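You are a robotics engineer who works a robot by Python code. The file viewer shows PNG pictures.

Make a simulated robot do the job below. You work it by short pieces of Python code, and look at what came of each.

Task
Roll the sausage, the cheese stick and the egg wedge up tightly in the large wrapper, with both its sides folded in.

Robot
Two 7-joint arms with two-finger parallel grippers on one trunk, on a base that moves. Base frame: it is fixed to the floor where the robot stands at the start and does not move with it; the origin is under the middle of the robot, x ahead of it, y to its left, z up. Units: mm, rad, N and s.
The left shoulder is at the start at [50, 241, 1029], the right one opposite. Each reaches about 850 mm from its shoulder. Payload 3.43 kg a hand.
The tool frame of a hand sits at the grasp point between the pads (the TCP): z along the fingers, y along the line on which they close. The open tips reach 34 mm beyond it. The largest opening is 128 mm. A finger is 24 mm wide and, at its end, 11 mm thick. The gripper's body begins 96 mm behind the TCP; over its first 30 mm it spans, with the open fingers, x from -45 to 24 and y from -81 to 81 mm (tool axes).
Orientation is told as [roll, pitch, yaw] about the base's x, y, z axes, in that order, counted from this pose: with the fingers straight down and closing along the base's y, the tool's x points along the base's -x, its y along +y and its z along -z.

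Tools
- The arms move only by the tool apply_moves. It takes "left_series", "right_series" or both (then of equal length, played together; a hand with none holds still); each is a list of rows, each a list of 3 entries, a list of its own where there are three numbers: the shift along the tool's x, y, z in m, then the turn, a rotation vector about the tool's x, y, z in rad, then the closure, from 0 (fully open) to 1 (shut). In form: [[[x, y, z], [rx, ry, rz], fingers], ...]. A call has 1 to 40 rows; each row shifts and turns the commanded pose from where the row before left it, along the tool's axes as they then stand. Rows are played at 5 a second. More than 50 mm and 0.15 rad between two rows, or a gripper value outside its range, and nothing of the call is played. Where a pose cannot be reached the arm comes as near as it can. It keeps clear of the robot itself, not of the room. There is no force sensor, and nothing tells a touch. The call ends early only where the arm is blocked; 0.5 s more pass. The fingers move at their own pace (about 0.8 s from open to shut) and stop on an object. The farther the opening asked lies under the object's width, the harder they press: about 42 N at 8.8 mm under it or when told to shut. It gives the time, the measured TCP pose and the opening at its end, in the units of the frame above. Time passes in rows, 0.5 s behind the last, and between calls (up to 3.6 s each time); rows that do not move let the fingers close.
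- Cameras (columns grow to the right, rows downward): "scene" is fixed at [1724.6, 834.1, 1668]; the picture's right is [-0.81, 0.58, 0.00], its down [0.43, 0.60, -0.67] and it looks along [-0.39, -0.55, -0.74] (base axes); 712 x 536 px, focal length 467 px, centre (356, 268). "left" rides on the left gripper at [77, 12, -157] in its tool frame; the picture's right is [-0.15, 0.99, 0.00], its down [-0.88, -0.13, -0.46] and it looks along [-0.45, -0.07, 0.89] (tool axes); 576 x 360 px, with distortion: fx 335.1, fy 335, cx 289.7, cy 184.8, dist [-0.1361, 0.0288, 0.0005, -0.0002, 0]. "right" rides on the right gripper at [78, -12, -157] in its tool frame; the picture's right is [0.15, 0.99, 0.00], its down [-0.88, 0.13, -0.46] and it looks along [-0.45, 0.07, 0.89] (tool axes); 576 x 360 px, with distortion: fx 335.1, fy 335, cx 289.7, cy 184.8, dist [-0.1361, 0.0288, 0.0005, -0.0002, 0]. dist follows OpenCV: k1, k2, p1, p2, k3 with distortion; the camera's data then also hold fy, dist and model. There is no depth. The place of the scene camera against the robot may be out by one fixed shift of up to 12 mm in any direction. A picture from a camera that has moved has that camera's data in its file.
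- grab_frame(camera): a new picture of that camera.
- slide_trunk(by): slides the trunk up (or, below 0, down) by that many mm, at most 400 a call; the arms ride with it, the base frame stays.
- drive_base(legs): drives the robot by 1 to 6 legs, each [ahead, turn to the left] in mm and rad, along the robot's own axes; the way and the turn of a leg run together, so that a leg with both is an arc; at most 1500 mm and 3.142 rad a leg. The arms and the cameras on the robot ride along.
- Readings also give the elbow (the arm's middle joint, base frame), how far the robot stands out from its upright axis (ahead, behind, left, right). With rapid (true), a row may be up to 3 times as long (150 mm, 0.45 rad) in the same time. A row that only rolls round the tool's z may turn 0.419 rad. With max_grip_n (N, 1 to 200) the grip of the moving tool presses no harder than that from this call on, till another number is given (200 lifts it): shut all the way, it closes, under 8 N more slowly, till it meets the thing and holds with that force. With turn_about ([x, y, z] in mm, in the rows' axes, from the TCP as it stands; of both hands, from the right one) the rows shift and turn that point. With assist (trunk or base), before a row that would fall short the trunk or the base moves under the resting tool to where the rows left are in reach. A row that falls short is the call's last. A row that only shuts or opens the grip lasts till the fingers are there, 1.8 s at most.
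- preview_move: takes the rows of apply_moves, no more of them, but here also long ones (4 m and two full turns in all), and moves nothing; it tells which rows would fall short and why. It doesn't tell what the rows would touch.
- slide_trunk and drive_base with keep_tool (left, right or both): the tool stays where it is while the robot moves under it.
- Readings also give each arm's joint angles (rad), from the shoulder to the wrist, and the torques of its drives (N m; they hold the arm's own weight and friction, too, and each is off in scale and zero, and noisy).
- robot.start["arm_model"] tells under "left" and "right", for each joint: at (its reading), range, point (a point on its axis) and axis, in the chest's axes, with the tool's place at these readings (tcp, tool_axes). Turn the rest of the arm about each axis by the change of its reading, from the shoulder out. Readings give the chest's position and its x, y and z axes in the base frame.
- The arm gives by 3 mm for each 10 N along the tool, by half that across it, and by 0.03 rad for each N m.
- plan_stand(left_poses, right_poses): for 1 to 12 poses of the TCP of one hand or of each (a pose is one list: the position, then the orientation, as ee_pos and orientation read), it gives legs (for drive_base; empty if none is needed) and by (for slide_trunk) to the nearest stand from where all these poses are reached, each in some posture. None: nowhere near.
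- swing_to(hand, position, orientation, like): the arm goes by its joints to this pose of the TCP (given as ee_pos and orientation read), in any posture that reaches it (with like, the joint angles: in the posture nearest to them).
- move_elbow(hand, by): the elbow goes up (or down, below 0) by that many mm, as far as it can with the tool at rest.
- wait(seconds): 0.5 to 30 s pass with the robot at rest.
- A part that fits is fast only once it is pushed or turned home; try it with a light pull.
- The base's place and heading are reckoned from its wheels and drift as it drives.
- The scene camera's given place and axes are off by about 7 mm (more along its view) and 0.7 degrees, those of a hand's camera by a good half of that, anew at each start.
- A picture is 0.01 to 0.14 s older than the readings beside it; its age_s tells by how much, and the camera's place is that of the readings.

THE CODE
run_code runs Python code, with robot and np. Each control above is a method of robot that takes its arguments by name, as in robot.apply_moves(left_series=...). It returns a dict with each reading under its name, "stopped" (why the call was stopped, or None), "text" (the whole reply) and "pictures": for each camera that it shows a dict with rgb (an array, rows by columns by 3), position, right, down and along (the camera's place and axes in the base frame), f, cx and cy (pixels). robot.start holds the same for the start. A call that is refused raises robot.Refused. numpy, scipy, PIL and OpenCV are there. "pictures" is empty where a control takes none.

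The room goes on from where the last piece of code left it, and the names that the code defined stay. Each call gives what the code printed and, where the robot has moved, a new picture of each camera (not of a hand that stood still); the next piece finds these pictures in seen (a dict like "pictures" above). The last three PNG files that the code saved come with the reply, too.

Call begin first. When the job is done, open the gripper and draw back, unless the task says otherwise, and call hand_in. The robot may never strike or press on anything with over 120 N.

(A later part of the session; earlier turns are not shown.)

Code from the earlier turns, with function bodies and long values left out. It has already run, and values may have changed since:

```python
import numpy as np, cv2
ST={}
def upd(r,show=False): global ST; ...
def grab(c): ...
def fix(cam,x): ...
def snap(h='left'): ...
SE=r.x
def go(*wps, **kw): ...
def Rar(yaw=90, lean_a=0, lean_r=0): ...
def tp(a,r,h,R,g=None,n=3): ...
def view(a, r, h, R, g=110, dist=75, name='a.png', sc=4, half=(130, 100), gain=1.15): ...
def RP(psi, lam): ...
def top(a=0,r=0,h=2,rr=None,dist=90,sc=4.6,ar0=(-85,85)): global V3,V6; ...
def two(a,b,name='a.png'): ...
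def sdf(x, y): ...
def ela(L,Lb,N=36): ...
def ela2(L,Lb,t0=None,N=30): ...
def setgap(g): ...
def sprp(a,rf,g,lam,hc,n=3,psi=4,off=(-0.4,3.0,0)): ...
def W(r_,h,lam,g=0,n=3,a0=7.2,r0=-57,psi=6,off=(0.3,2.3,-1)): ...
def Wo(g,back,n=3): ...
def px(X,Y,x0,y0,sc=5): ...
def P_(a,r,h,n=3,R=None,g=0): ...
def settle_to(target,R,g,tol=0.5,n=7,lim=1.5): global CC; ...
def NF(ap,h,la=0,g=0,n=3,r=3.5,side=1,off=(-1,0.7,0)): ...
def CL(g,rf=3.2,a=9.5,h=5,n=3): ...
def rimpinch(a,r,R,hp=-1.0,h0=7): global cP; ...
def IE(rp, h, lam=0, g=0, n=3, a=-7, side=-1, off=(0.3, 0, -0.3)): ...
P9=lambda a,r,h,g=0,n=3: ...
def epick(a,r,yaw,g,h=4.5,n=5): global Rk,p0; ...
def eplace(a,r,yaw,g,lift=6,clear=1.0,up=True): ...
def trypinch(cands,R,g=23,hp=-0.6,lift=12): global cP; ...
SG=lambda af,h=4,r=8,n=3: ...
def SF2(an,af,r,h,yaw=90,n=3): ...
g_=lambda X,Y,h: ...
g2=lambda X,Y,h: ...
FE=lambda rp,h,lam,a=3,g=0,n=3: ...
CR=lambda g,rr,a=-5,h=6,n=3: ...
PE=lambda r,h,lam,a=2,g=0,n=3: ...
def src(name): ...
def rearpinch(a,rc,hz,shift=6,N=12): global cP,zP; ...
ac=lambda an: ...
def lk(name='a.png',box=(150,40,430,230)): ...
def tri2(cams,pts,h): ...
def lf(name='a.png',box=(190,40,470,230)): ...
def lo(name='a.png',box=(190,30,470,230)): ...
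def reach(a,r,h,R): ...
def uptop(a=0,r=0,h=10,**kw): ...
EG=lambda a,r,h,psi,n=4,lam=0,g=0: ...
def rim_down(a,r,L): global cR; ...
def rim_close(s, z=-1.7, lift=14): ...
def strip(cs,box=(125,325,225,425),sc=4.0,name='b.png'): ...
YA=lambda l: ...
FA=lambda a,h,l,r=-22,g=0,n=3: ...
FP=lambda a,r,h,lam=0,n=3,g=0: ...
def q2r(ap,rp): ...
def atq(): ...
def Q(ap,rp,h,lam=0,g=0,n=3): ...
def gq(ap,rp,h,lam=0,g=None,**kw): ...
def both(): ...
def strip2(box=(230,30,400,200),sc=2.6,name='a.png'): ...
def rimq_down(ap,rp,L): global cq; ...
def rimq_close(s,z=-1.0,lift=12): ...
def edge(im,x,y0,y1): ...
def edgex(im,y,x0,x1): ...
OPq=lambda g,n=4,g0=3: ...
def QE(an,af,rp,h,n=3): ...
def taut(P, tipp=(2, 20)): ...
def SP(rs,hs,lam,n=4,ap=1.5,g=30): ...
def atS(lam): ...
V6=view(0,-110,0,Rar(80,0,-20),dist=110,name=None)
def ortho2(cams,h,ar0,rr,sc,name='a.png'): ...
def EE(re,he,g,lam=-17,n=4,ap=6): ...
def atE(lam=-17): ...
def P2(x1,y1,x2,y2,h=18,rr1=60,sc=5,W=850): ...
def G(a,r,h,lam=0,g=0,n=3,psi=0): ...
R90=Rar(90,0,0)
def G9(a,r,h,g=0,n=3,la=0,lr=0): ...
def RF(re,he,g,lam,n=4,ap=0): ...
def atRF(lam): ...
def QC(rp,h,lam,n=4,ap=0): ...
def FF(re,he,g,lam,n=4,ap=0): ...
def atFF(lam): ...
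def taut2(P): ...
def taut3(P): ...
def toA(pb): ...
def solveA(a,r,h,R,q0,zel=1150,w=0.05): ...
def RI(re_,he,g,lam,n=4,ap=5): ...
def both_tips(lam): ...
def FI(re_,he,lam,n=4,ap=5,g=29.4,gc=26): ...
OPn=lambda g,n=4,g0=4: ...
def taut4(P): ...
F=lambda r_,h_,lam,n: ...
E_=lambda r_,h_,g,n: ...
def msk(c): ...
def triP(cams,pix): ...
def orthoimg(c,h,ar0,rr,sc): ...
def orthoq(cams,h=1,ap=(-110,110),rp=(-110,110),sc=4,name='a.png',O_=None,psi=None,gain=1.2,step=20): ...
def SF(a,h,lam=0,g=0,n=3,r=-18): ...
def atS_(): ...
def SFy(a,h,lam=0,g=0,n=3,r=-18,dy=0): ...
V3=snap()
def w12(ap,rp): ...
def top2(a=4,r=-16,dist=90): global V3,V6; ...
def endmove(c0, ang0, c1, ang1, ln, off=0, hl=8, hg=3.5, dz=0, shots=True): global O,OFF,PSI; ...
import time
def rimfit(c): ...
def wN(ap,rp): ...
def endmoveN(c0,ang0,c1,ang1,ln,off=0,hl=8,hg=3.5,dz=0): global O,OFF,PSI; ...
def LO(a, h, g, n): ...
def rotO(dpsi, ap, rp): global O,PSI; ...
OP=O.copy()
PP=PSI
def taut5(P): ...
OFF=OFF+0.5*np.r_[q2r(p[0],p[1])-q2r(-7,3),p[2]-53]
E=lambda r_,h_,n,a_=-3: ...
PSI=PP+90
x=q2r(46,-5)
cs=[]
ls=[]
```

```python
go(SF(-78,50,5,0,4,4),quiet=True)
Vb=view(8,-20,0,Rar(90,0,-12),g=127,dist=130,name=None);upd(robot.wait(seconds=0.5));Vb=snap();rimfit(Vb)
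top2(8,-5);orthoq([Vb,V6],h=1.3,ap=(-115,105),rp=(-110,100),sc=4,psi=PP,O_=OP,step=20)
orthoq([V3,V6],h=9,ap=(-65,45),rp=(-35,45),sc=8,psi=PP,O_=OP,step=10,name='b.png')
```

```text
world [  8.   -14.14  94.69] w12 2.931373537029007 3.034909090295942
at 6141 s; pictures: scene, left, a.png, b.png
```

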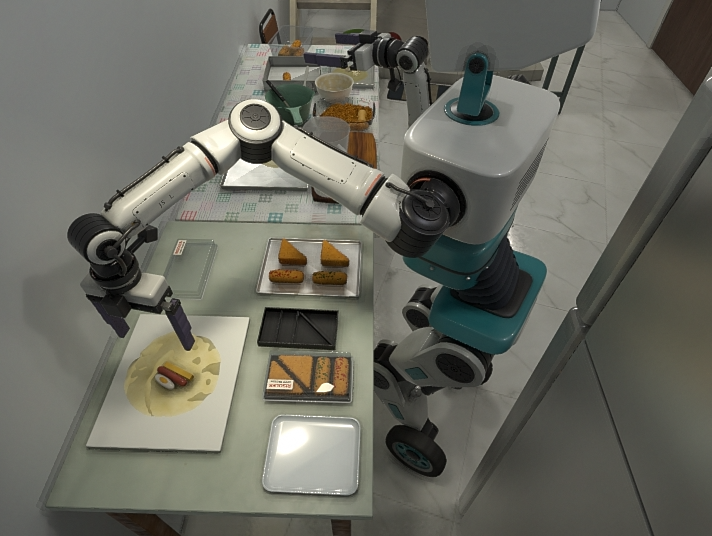

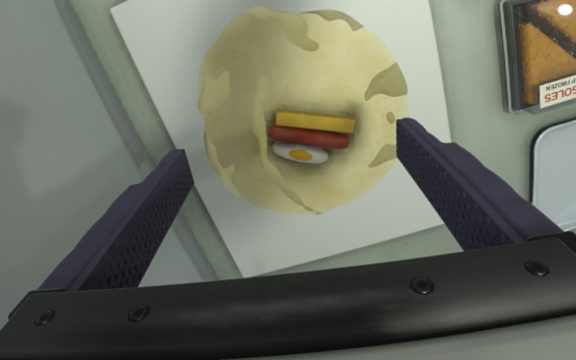

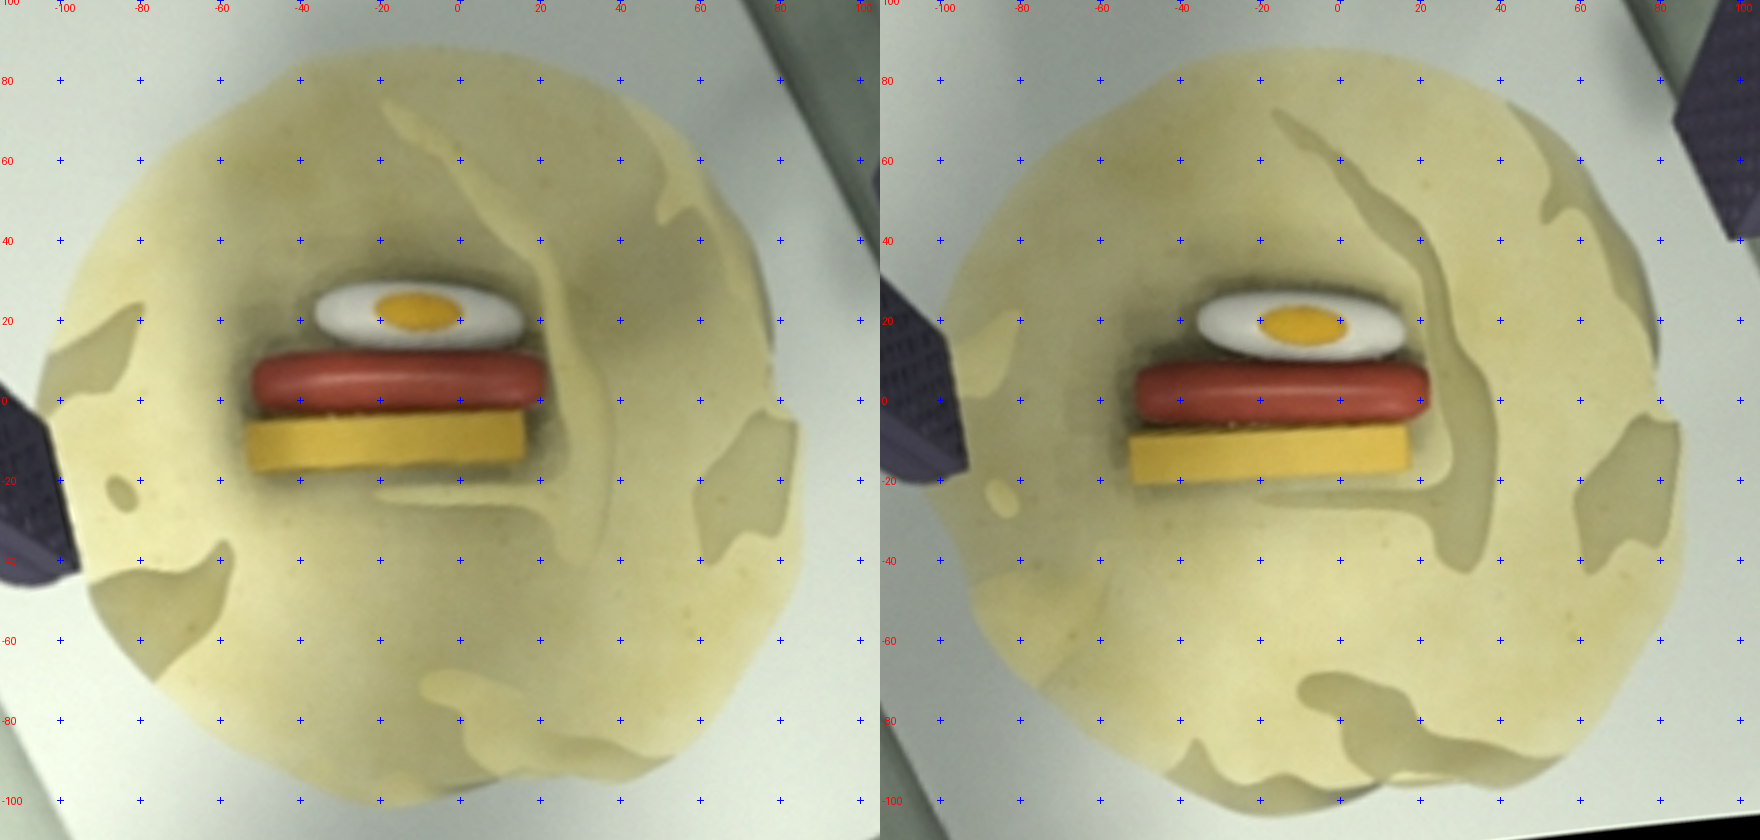

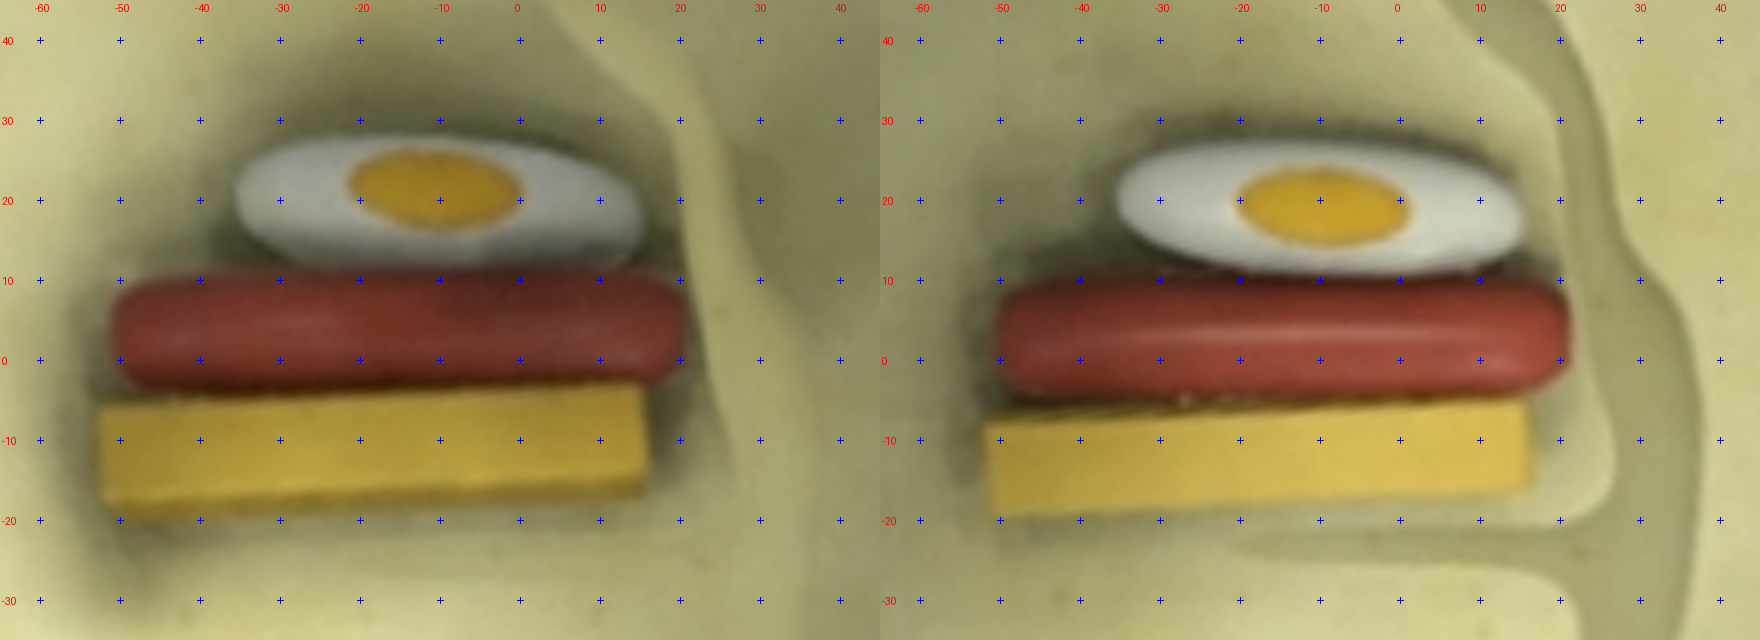

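```python
O=OP.copy();PSI=PP
ON=q2r(-11.5,0);PN=-13;print(ON)
cs=[];ls=[]
ok=endmoveN((-3,3.4),-3.3,(-6,-52),0,71,off=6.5,hl=20,dz=0.3)
strip(ls,box=(180,60,400,240),sc=2.7,name='b.png')
O=ON.copy();PSI=PN+90
go(SF(45,45,0,10,5,-28),quiet=True,max_grip_n=200);setgap(0)
gq(-28,-46,14,0,0,n=4,it=2)
for aa,r_ in ((46,-28),(46,-4),(43,20),(30,44)):
    go(SF(aa,14,0,0,3,r_),SF(aa,4,0,0,2,r_),SF(aa,-1.2,0,0,3,r_),SF(aa,-1.2,0,0,4,r_),quiet=True);print(np.round(atS_(),1))
    go(SF(aa,14,0,0,2,r_),quiet=True)
go(SF(30,45,0,0,3,44),quiet=True)
top2(8,-10);orthoq([V3,V6],h=8,ap=(-60,70),rp=(-70,60),sc=6.5,psi=PN,O_=ON,step=10)
```

```text
[ 6.46 -7.5 ]
gap set 85.0
at [ 5.8  4.6 30.6] off [8.8 8.6 2.6] gap 85.0
 q [ 8.2  0.8 30.6]
at [ 5.3  2.3 10.4] off [7.7 7.4 2.8] gap 85.0
 q [ 5.9  0.7 10.4]
grip [ 7.  -0.7  3.1] 71.5
set [7.2 0.9 2.6] want [ 7.  -0.7  3.1]
gap set 0.0
at [ 45.6 -45.1  13.6] off [8.1 7.9 2.4] gap 0.0
 q [-27.8 -46.6  13.6]
[ 46.9 -28.    0.2   0. ]
[46.1 -4.4  1.   0. ]
[43.8 20.5 -0.6  0. ]
[31.3 45.   0.5  0. ]
at 6187 s; pictures: scene, left, b.png, a.png
```

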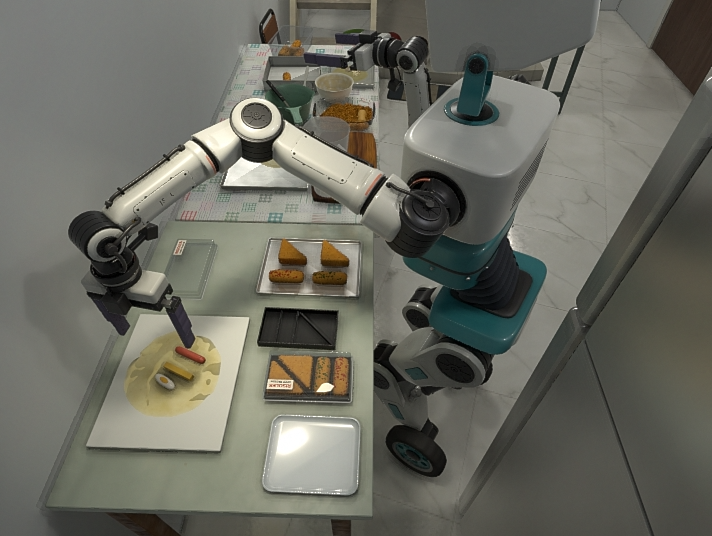

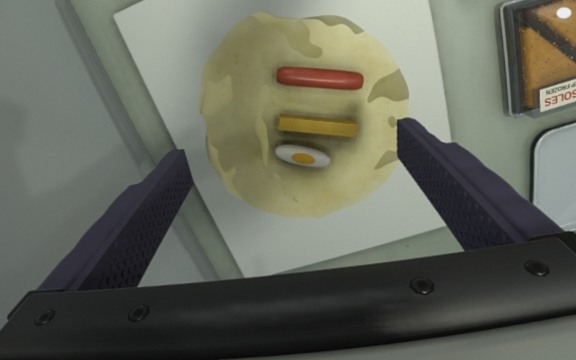

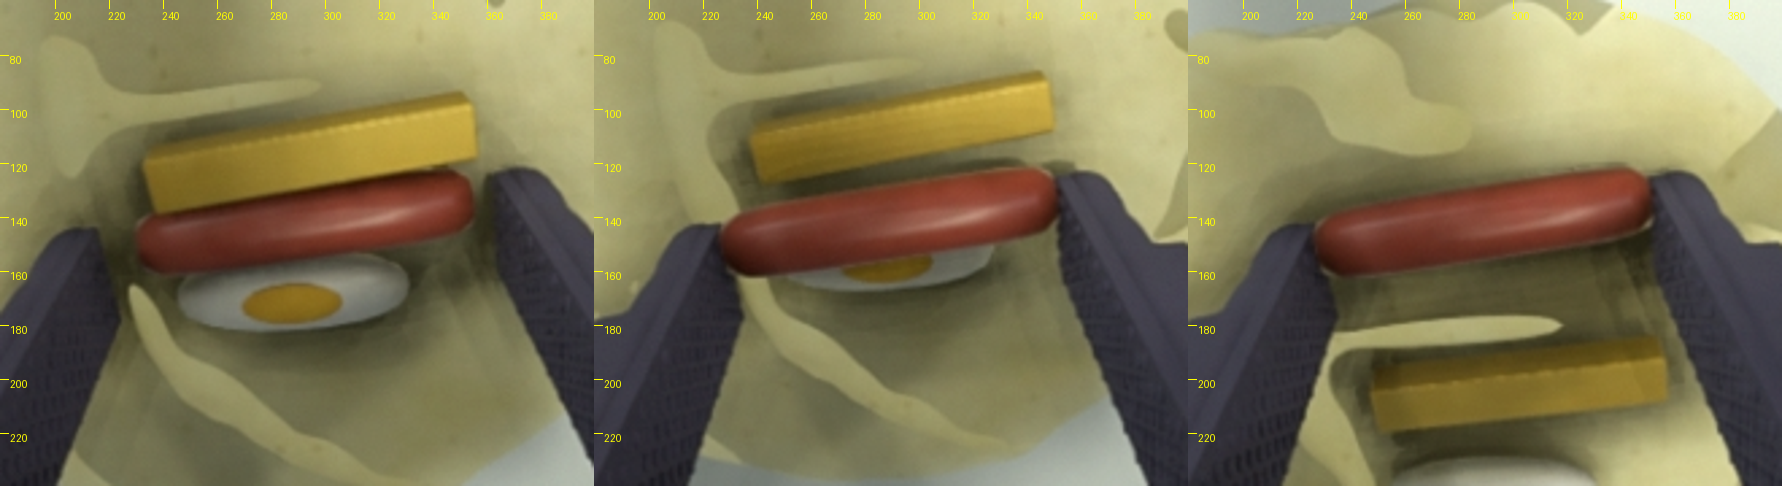

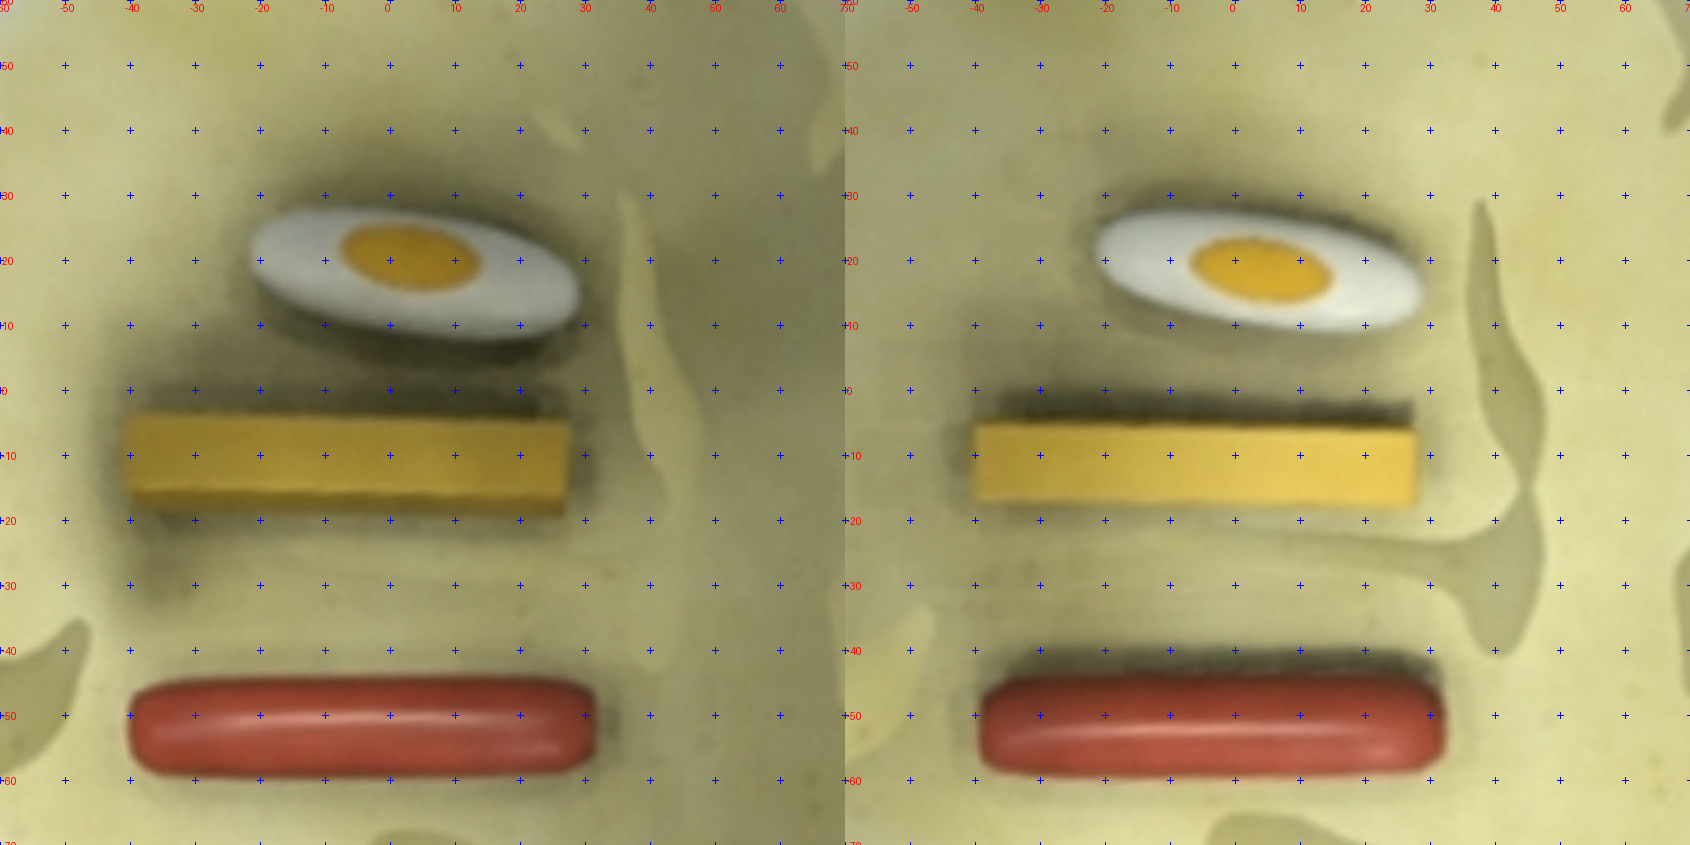

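```python
O=wN(4,18.3);PSI=PN-7.5
x=q2r(0,0)
go(tp(x[0],x[1],85,R90,40,4),quiet=True,max_grip_n=200,astep=0.14)
go(tp(x[0],x[1],55,RP(PSI,0),25,7),quiet=True,astep=0.14);setgap(25);print(ST['left_elbow'])
gq(0,1,28,0,25,n=3,it=2);gq(0,1,15,0,25,n=3,it=2)
cs=[];ls=[]
go(Q(0,0.7,8,0,25,3),Q(0,0.3,4.5,0,25,3),quiet=True);print(atq());both()
go(Q(0,0,4.5,0,20,3),Q(0,0,4.5,0,17,2),quiet=True,max_grip_n=4)
go(Q(0,0,4.5,0,9,3),Q(0,0,4.5,0,9,3),quiet=True,max_grip_n=4);pE=atq();print(pE,ST['left_finger_gap']);both()
go(Q(0,0,10,0,9,3),quiet=True)
O=wN(1.5,15.2);PSI=PN
go(Q(pE[0],0,10,0,9,5),quiet=True);p=atq();OFF=OFF+0.6*np.r_[q2r(p[0],p[1])-q2r(pE[0],0),p[2]-10]
go(Q(pE[0],0,7,0,9,2),quiet=True);p=atq();OFF=OFF+0.6*np.r_[q2r(p[0],p[1])-q2r(pE[0],0),p[2]-7]
go(Q(pE[0],0,pE[2]+0.4,0,9,3),quiet=True);print(atq())
go(Q(pE[0],0,pE[2]+0.6,0,19,3),Q(pE[0],0.5,pE[2]+0.6,0,21,3),quiet=True,max_grip_n=20);both()
go(Q(pE[0],0.5,45,0,21,5),quiet=True)
strip(ls,box=(220,70,370,220),sc=3.8,name='b.png')
go(tp(*wN(0,0),70,RP(PN+90,0),60,6),quiet=True,astep=0.14)
top2(8,-10);orthoq([V3,V6],h=8,ap=(-60,70),rp=(-70,60),sc=6.5,psi=PN,O_=ON,step=10)
```

```text
gap set 24.5
[1505.3, 215.8, 1228.6]
at [14.  10.1 28.3] off [8.3 7.5 3.9] gap 24.5
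 q [-0.7  0.5 28.3]
at [15.   9.5 14.2] off [9.4 7.9 3. ] gap 24.5
 q [ 0.5  0.3 14.2]
[ 0.2 -0.5 10.4]
[-1.  -0.3  9.9] 11.6
[-0.9 -0.7 10.3]
at 6216 s; pictures: scene, b.png, a.png
```

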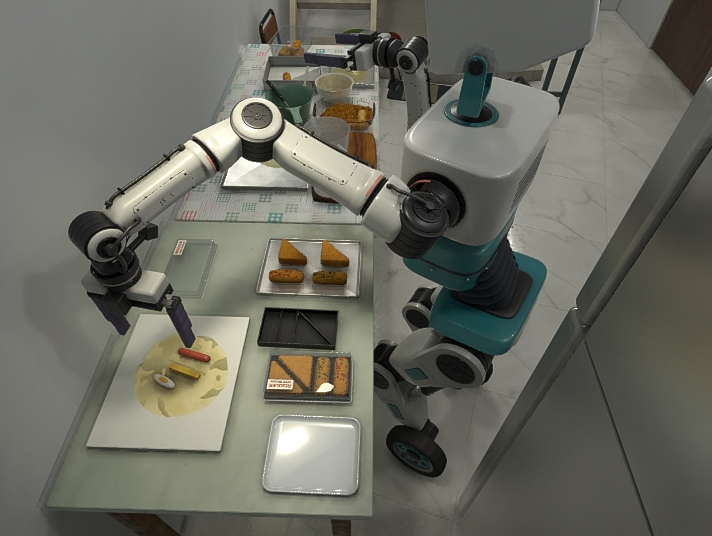

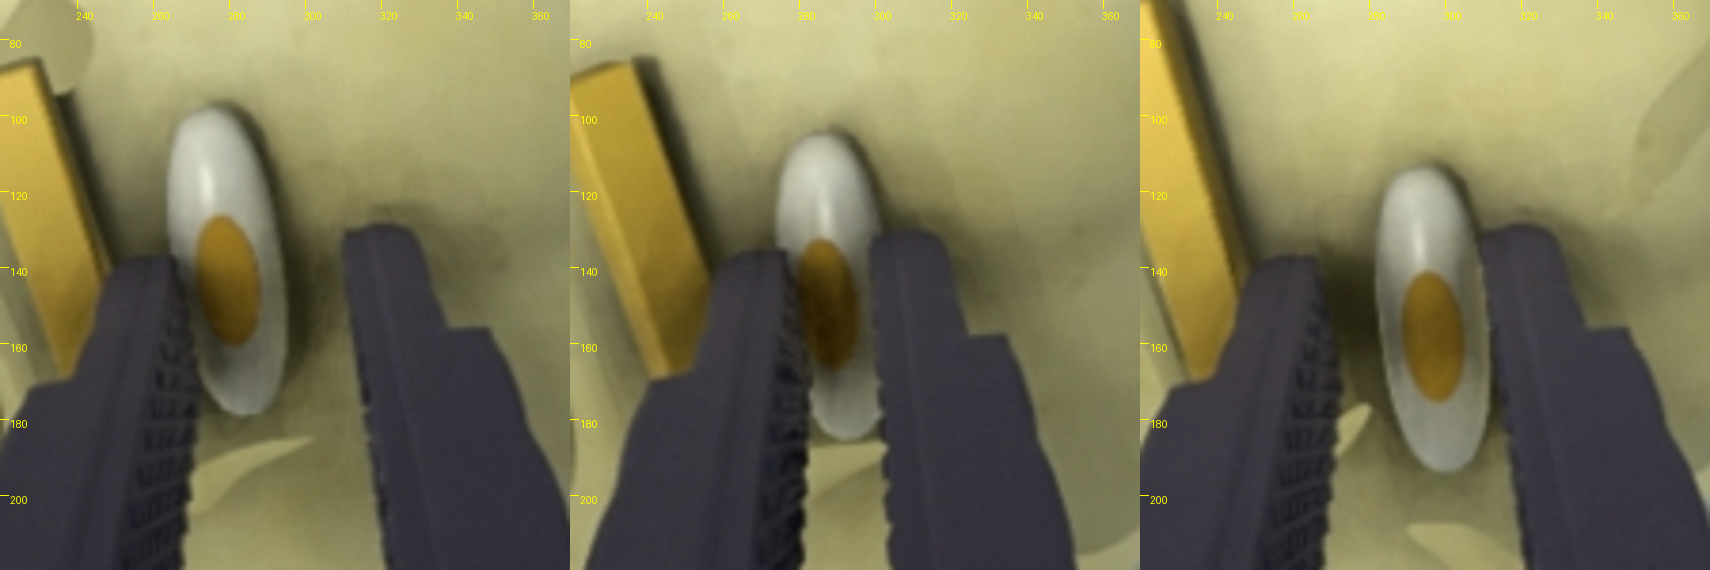

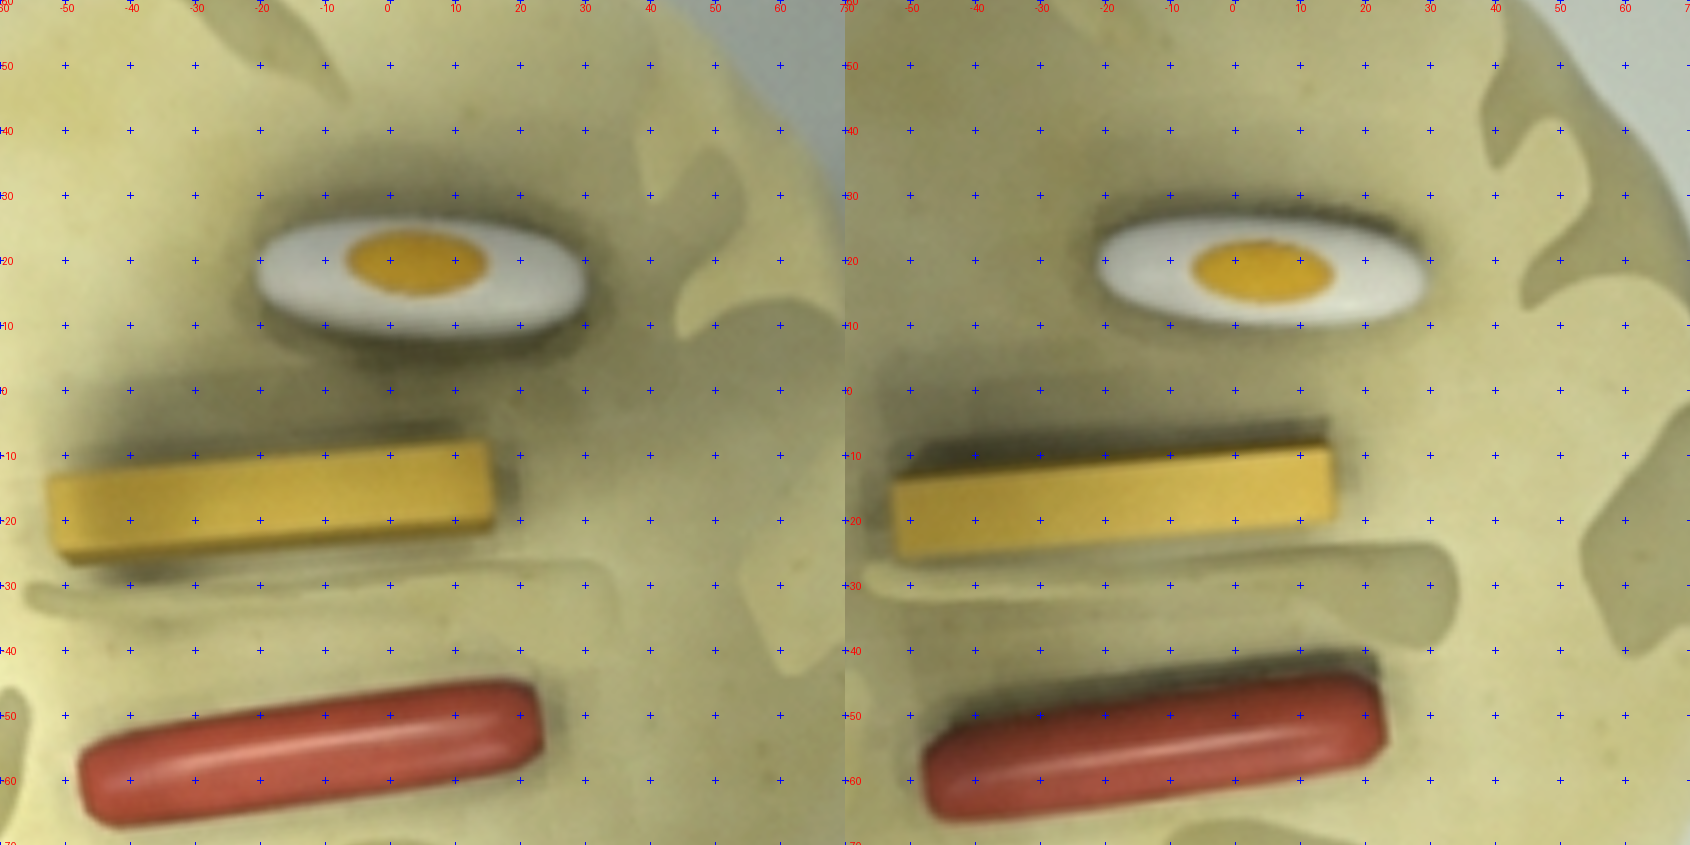

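```python
Vb=view(-8,-25,0,Rar(90,0,-12),g=127,dist=130,name=None);upd(robot.wait(seconds=0.5));Vb=snap();rimfit(Vb)
orthoq([Vb,fix(grab('scene'),SE)],h=1.3,ap=(-125,95),rp=(-120,100),sc=4,psi=PN,O_=ON,step=20);print(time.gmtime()[3:5])
```

```text
world [ -8.14 -16.54  92.82] w12 -12.354901270771654 -2.66866091274229
(11, 56)
at 6217 s; pictures: scene, left, a.png
```

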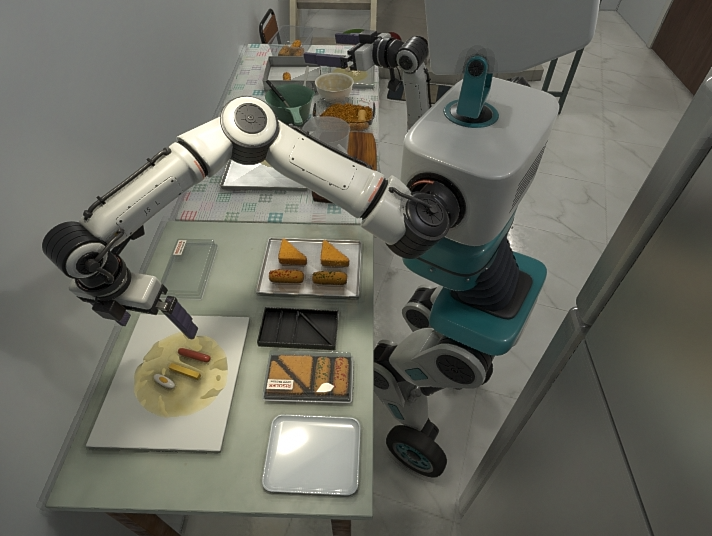

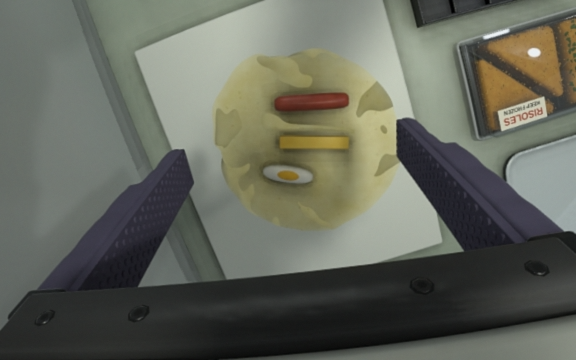

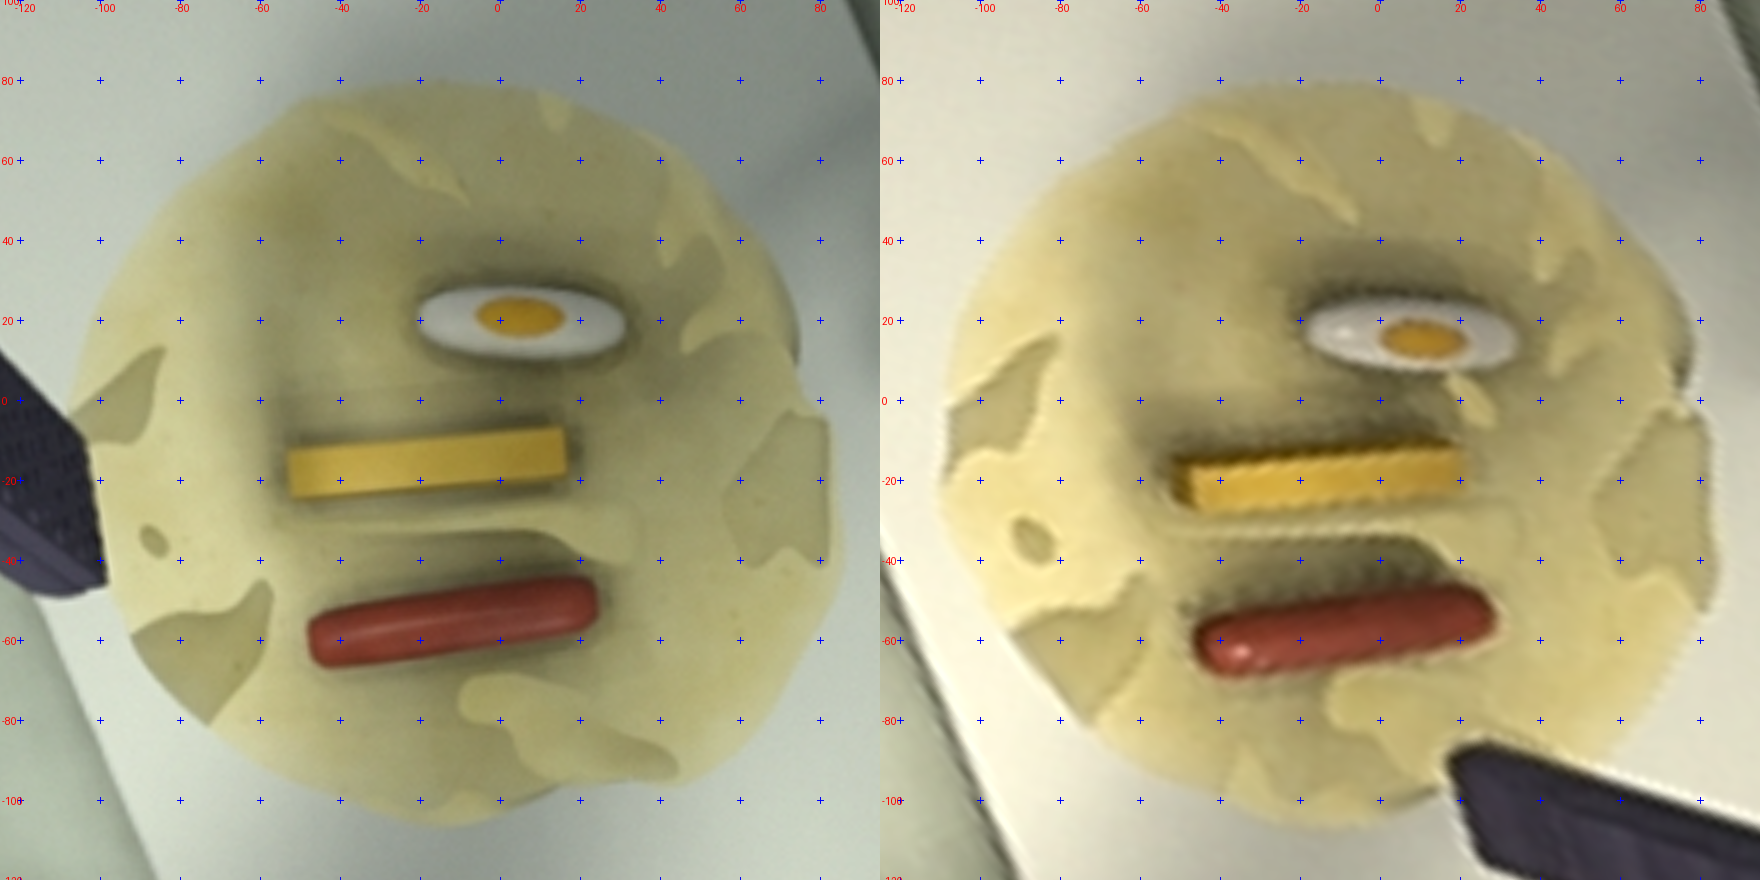

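```python
O=ON.copy();PSI=PN
ON=q2r(-14.5,-13.3);PN=-7;print(ON)
O=wN(21.9,29);PSI=PN-8
x=q2r(0,0)
go(tp(x[0],x[1],95,R90,40,5),quiet=True,max_grip_n=200,astep=0.14)
go(tp(x[0],x[1],55,RP(PSI,0),25,7),quiet=True,astep=0.14);setgap(25);print(ST['left_elbow'])
gq(0,0.5,28,0,25,n=3,it=2);gq(0,0.5,16,0,25,n=3,it=2)
cs=[];ls=[];both()
go(Q(0,0.3,9,0,25,3),quiet=True);p=atq();print(p)
if p[2]<10.8:
    go(Q(0,0.3,4.5,0,25,2),quiet=True);print(atq());both()
    go(Q(0,0,4.5,0,20,3),Q(0,0,4.5,0,17,2),quiet=True,max_grip_n=4)
    go(Q(0,0,4.5,0,9,3),Q(0,0,4.5,0,9,3),quiet=True,max_grip_n=4);pE=atq();print(pE,ST['left_finger_gap']);both()
    go(Q(0,0,20,0,9,4),quiet=True)
    O=wN(0,26.5);PSI=PN
    go(Q(pE[0],0,20,0,9,6),quiet=True);p=atq();OFF=OFF+0.6*np.r_[q2r(p[0],p[1])-q2r(pE[0],0),p[2]-20];both()
else: go(Q(0,0.3,25,0,25,3),quiet=True)
strip(ls,box=(220,70,370,220),sc=3,name='a.png')
```

```text
[-10.66 -17.2 ]
gap set 24.6
[1505.9, 211.2, 1226.2]
at [14.5  9.5 28.4] off [7.5 8.1 2.8] gap 24.6
 q [-0.3  0.5 28.4]
at [12.6 10.4 17.3] off [7.7 8.2 4.7] gap 24.6
 q [-2.3  0.9 17.3]
[-1.1 -0.3  6.7]
[1.7 0.  3.8]
[ 0.4 -0.7  2.8] 16.2
at 6234 s; pictures: scene, left, a.png
```

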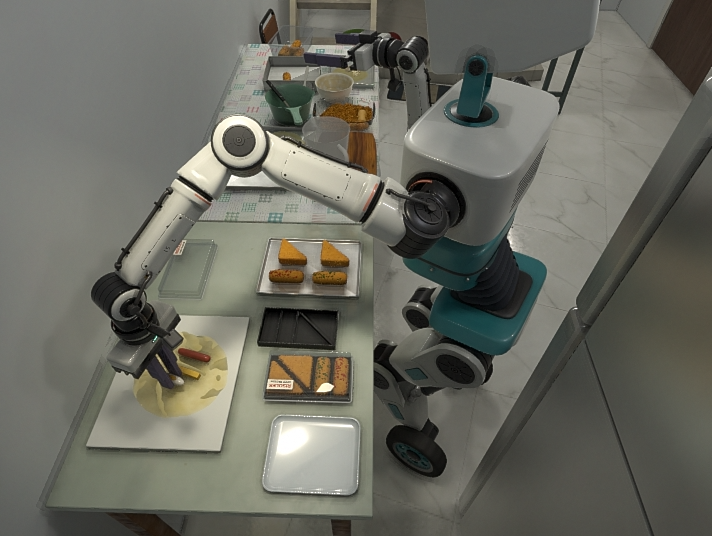

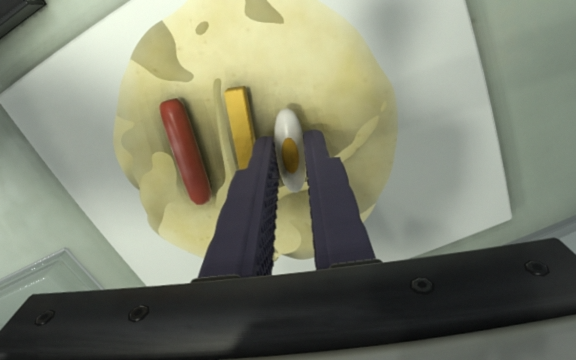

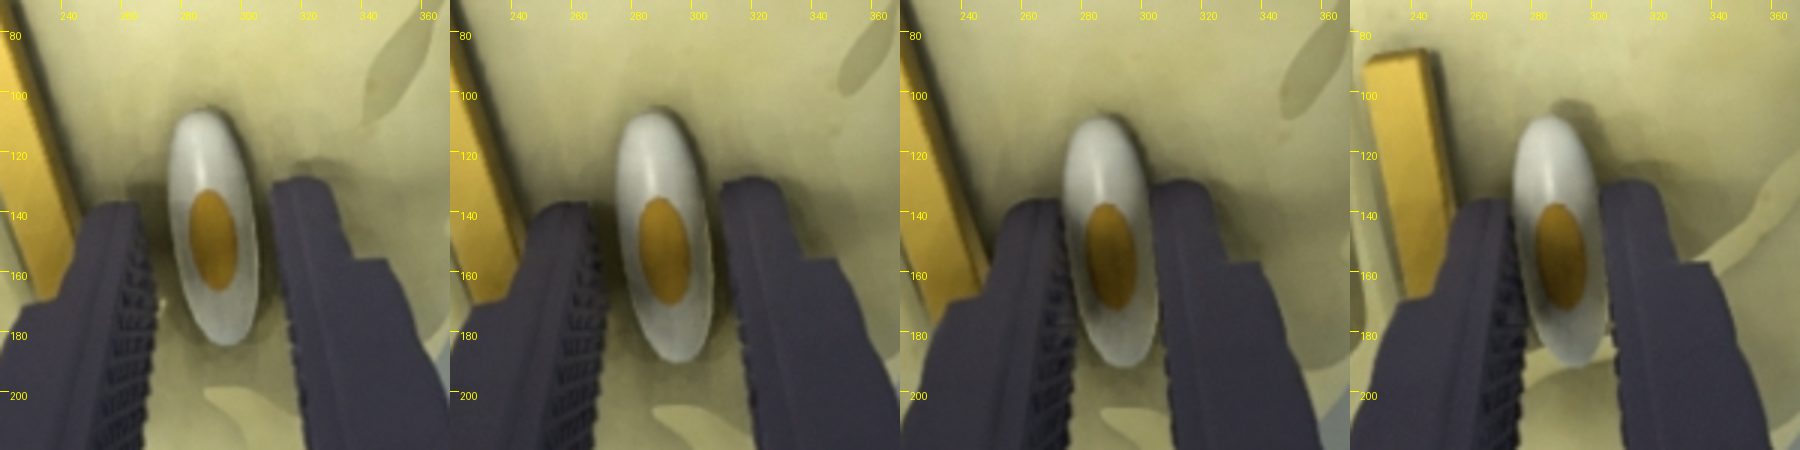

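```python
go(Q(pE[0],-1.5,10,0,9,3),quiet=True);p=atq();print(p);OFF=OFF+0.6*np.r_[q2r(p[0],p[1])-q2r(pE[0],-1.5),p[2]-10]
go(Q(pE[0],-1.5,pE[2]+0.7,0,9,3),quiet=True);print(atq())
go(Q(pE[0],-1,pE[2]+1,0,19,3),Q(pE[0],-0.6,pE[2]+1,0,20,3),quiet=True,max_grip_n=20)
go(Q(pE[0],-0.6,45,0,20,5),quiet=True)
go(tp(*wN(0,0),70,RP(PN+90,0),60,7),quiet=True,astep=0.14)
cs=[];ls=[]
ok=endmoveN((-4.5,-3),-1.7,(0,7.5),0,67.5,off=-2,hl=6,dz=0.3)
strip(ls,box=(180,60,400,240),sc=2.7,name='b.png')
top2(-8,-15);orthoq([V3,V6],h=8,ap=(-60,70),rp=(-65,55),sc=6.5,psi=PN,O_=ON,step=10)
```

```text
[ 0.9  1.6 10.1]
[ 0.8 -2.7  3.8]
gap set 81.5
at [-17.8 -21.9  28.8] off [7.7 8.  2.9] gap 81.5
 q [-2.6  1.9 28.8]
at [-15.9 -21.3   9.7] off [8.9 7.8 2.9] gap 81.5
 q [-1.7  0.1  9.7]
grip [-2.1  1.5  3.8] 68.0
set [-1.8 -1.1  4.5] want [-2.1  1.5  3.8]
at 6269 s; pictures: scene, left, b.png, a.png
```

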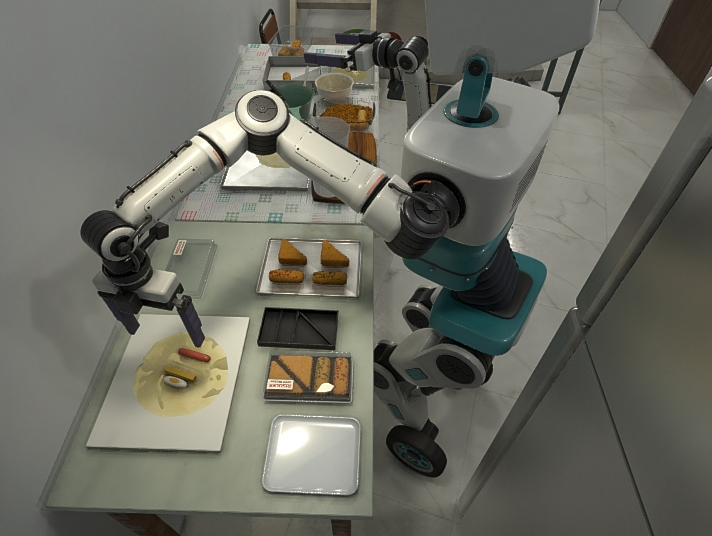

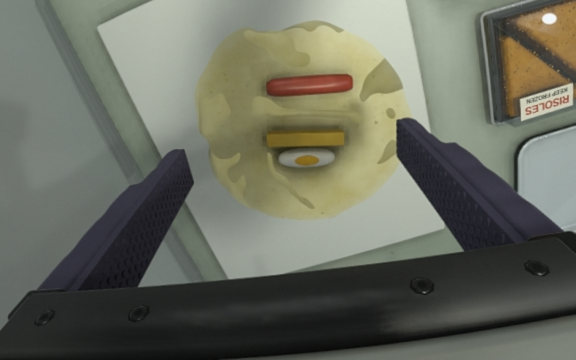

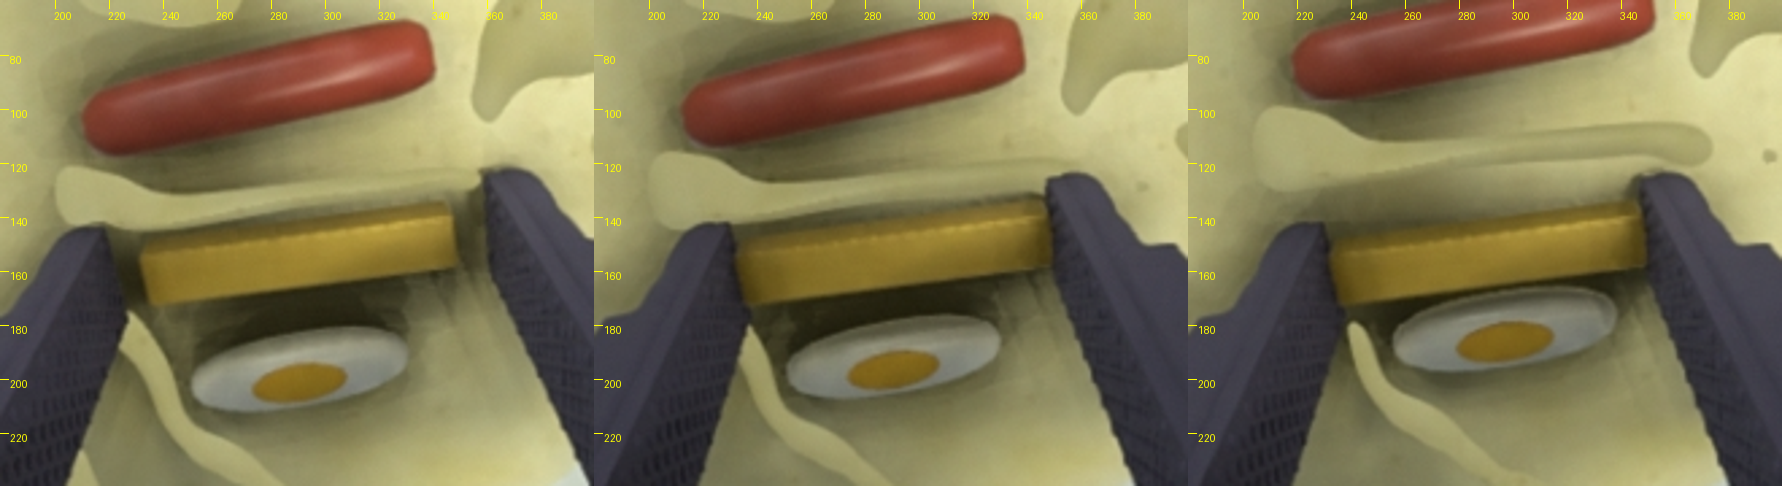

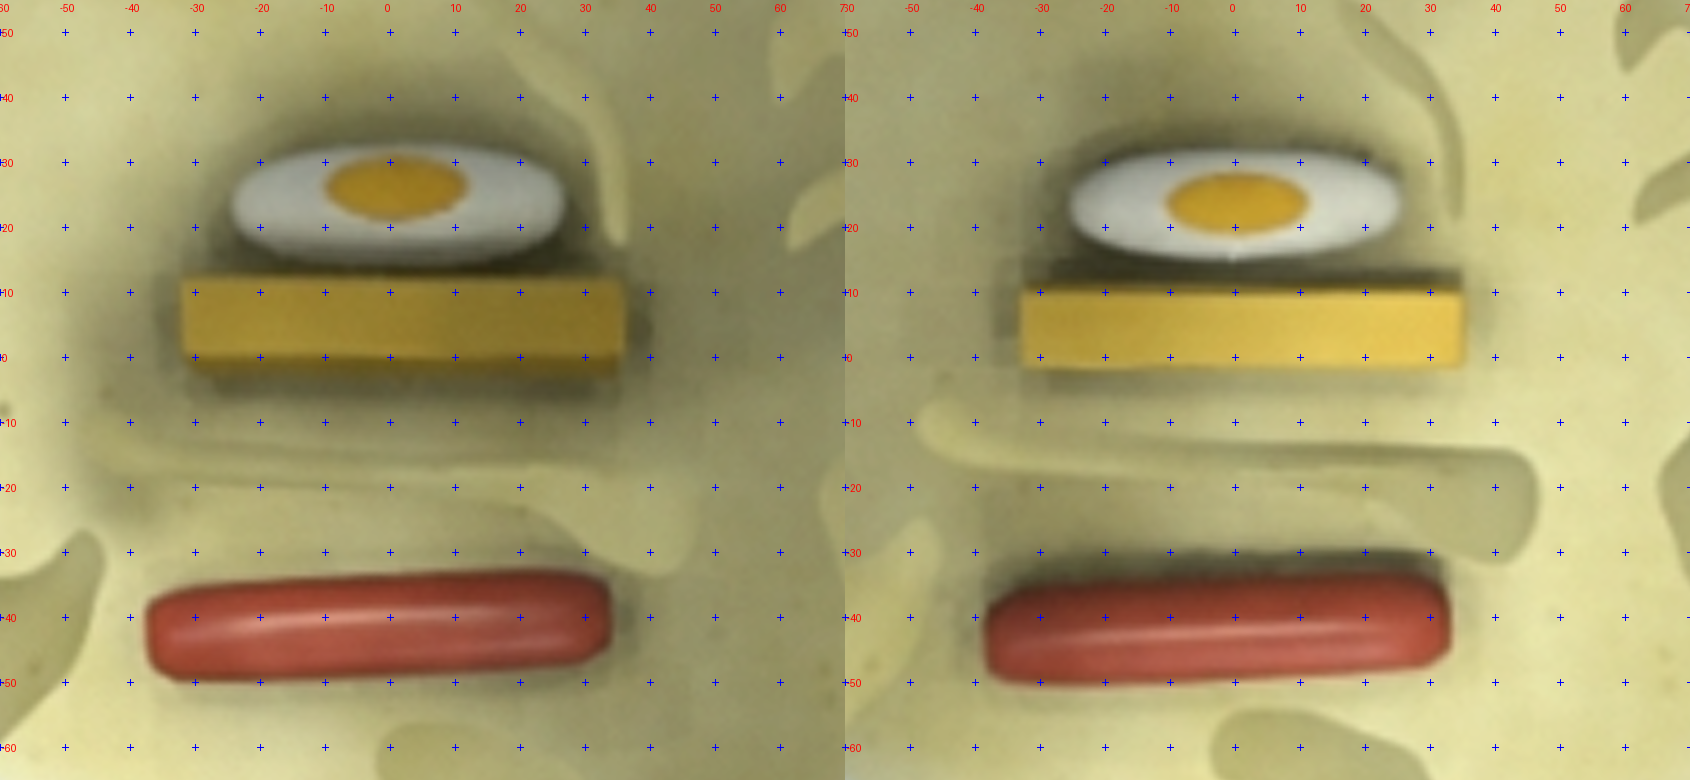

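```python
O=ON.copy();PSI=PN
x=q2r(1,15.3)
go(tp(x[0],x[1],85,R90,46,4),quiet=True,max_grip_n=200,astep=0.14)
go(tp(x[0],x[1],55,RP(PSI,0),42,7),quiet=True,astep=0.14);setgap(42);print(ST['left_elbow'])
gq(1,15.6,30,0,42,n=3,it=2);gq(1,15.6,17,0,42,n=3,it=2)
cs=[];ls=[]
go(Q(1,15.5,9,0,42,3),quiet=True);p=atq();print(p);OFF=OFF+0.5*np.r_[q2r(p[0],p[1])-q2r(1,15.5),p[2]-9]
go(Q(1,15.3,5.3,0,42,2),quiet=True);both_tips(0);both()
go(Q(1,15,5.3,0,34,3),Q(1,15,5.3,0,31,2),quiet=True,max_grip_n=2.5);both_tips(0)
go(Q(1,15,5.3,0,27,3),Q(1,15,5.3,0,27,2),quiet=True,max_grip_n=2.5);both_tips(0);both()
go(Q(1,15,5.5,0,34,3),Q(1,15,6,0,37,2),quiet=True,max_grip_n=20)
go(Q(1,15,45,0,38,5),quiet=True);both()
strip(ls,box=(220,70,370,220),sc=3.8,name='b.png')
top2(-8,-15);orthoq([V3,V6],h=8,ap=(-60,70),rp=(-65,55),sc=6.5,psi=PN,O_=ON,step=10)
```

```text
gap set 41.8
[1487.0, 203.5, 1240.5]
at [-8.2 -2.4 30.2] off [7.3 7.4 3.3] gap 41.8
 q [ 0.6 15.  30.2]
at [-6.8 -1.8 16.8] off [8.3 7.9 2.2] gap 41.8
 q [ 2.  15.8 16.8]
[ 0.7 16.5 10. ]
a 0.3 front [-7.9  6.4] rear [33.9  6.4] gap 41.8 elbow z 1218.1
a 0.4 front [-3.   6.4] rear [29.   6.4] gap 32.0 elbow z 1218.1
a 0.9 front [1.1 6.2] rear [28.8  6.2] gap 27.7 elbow z 1220.7
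at 6292 s; pictures: scene, b.png, a.png
```

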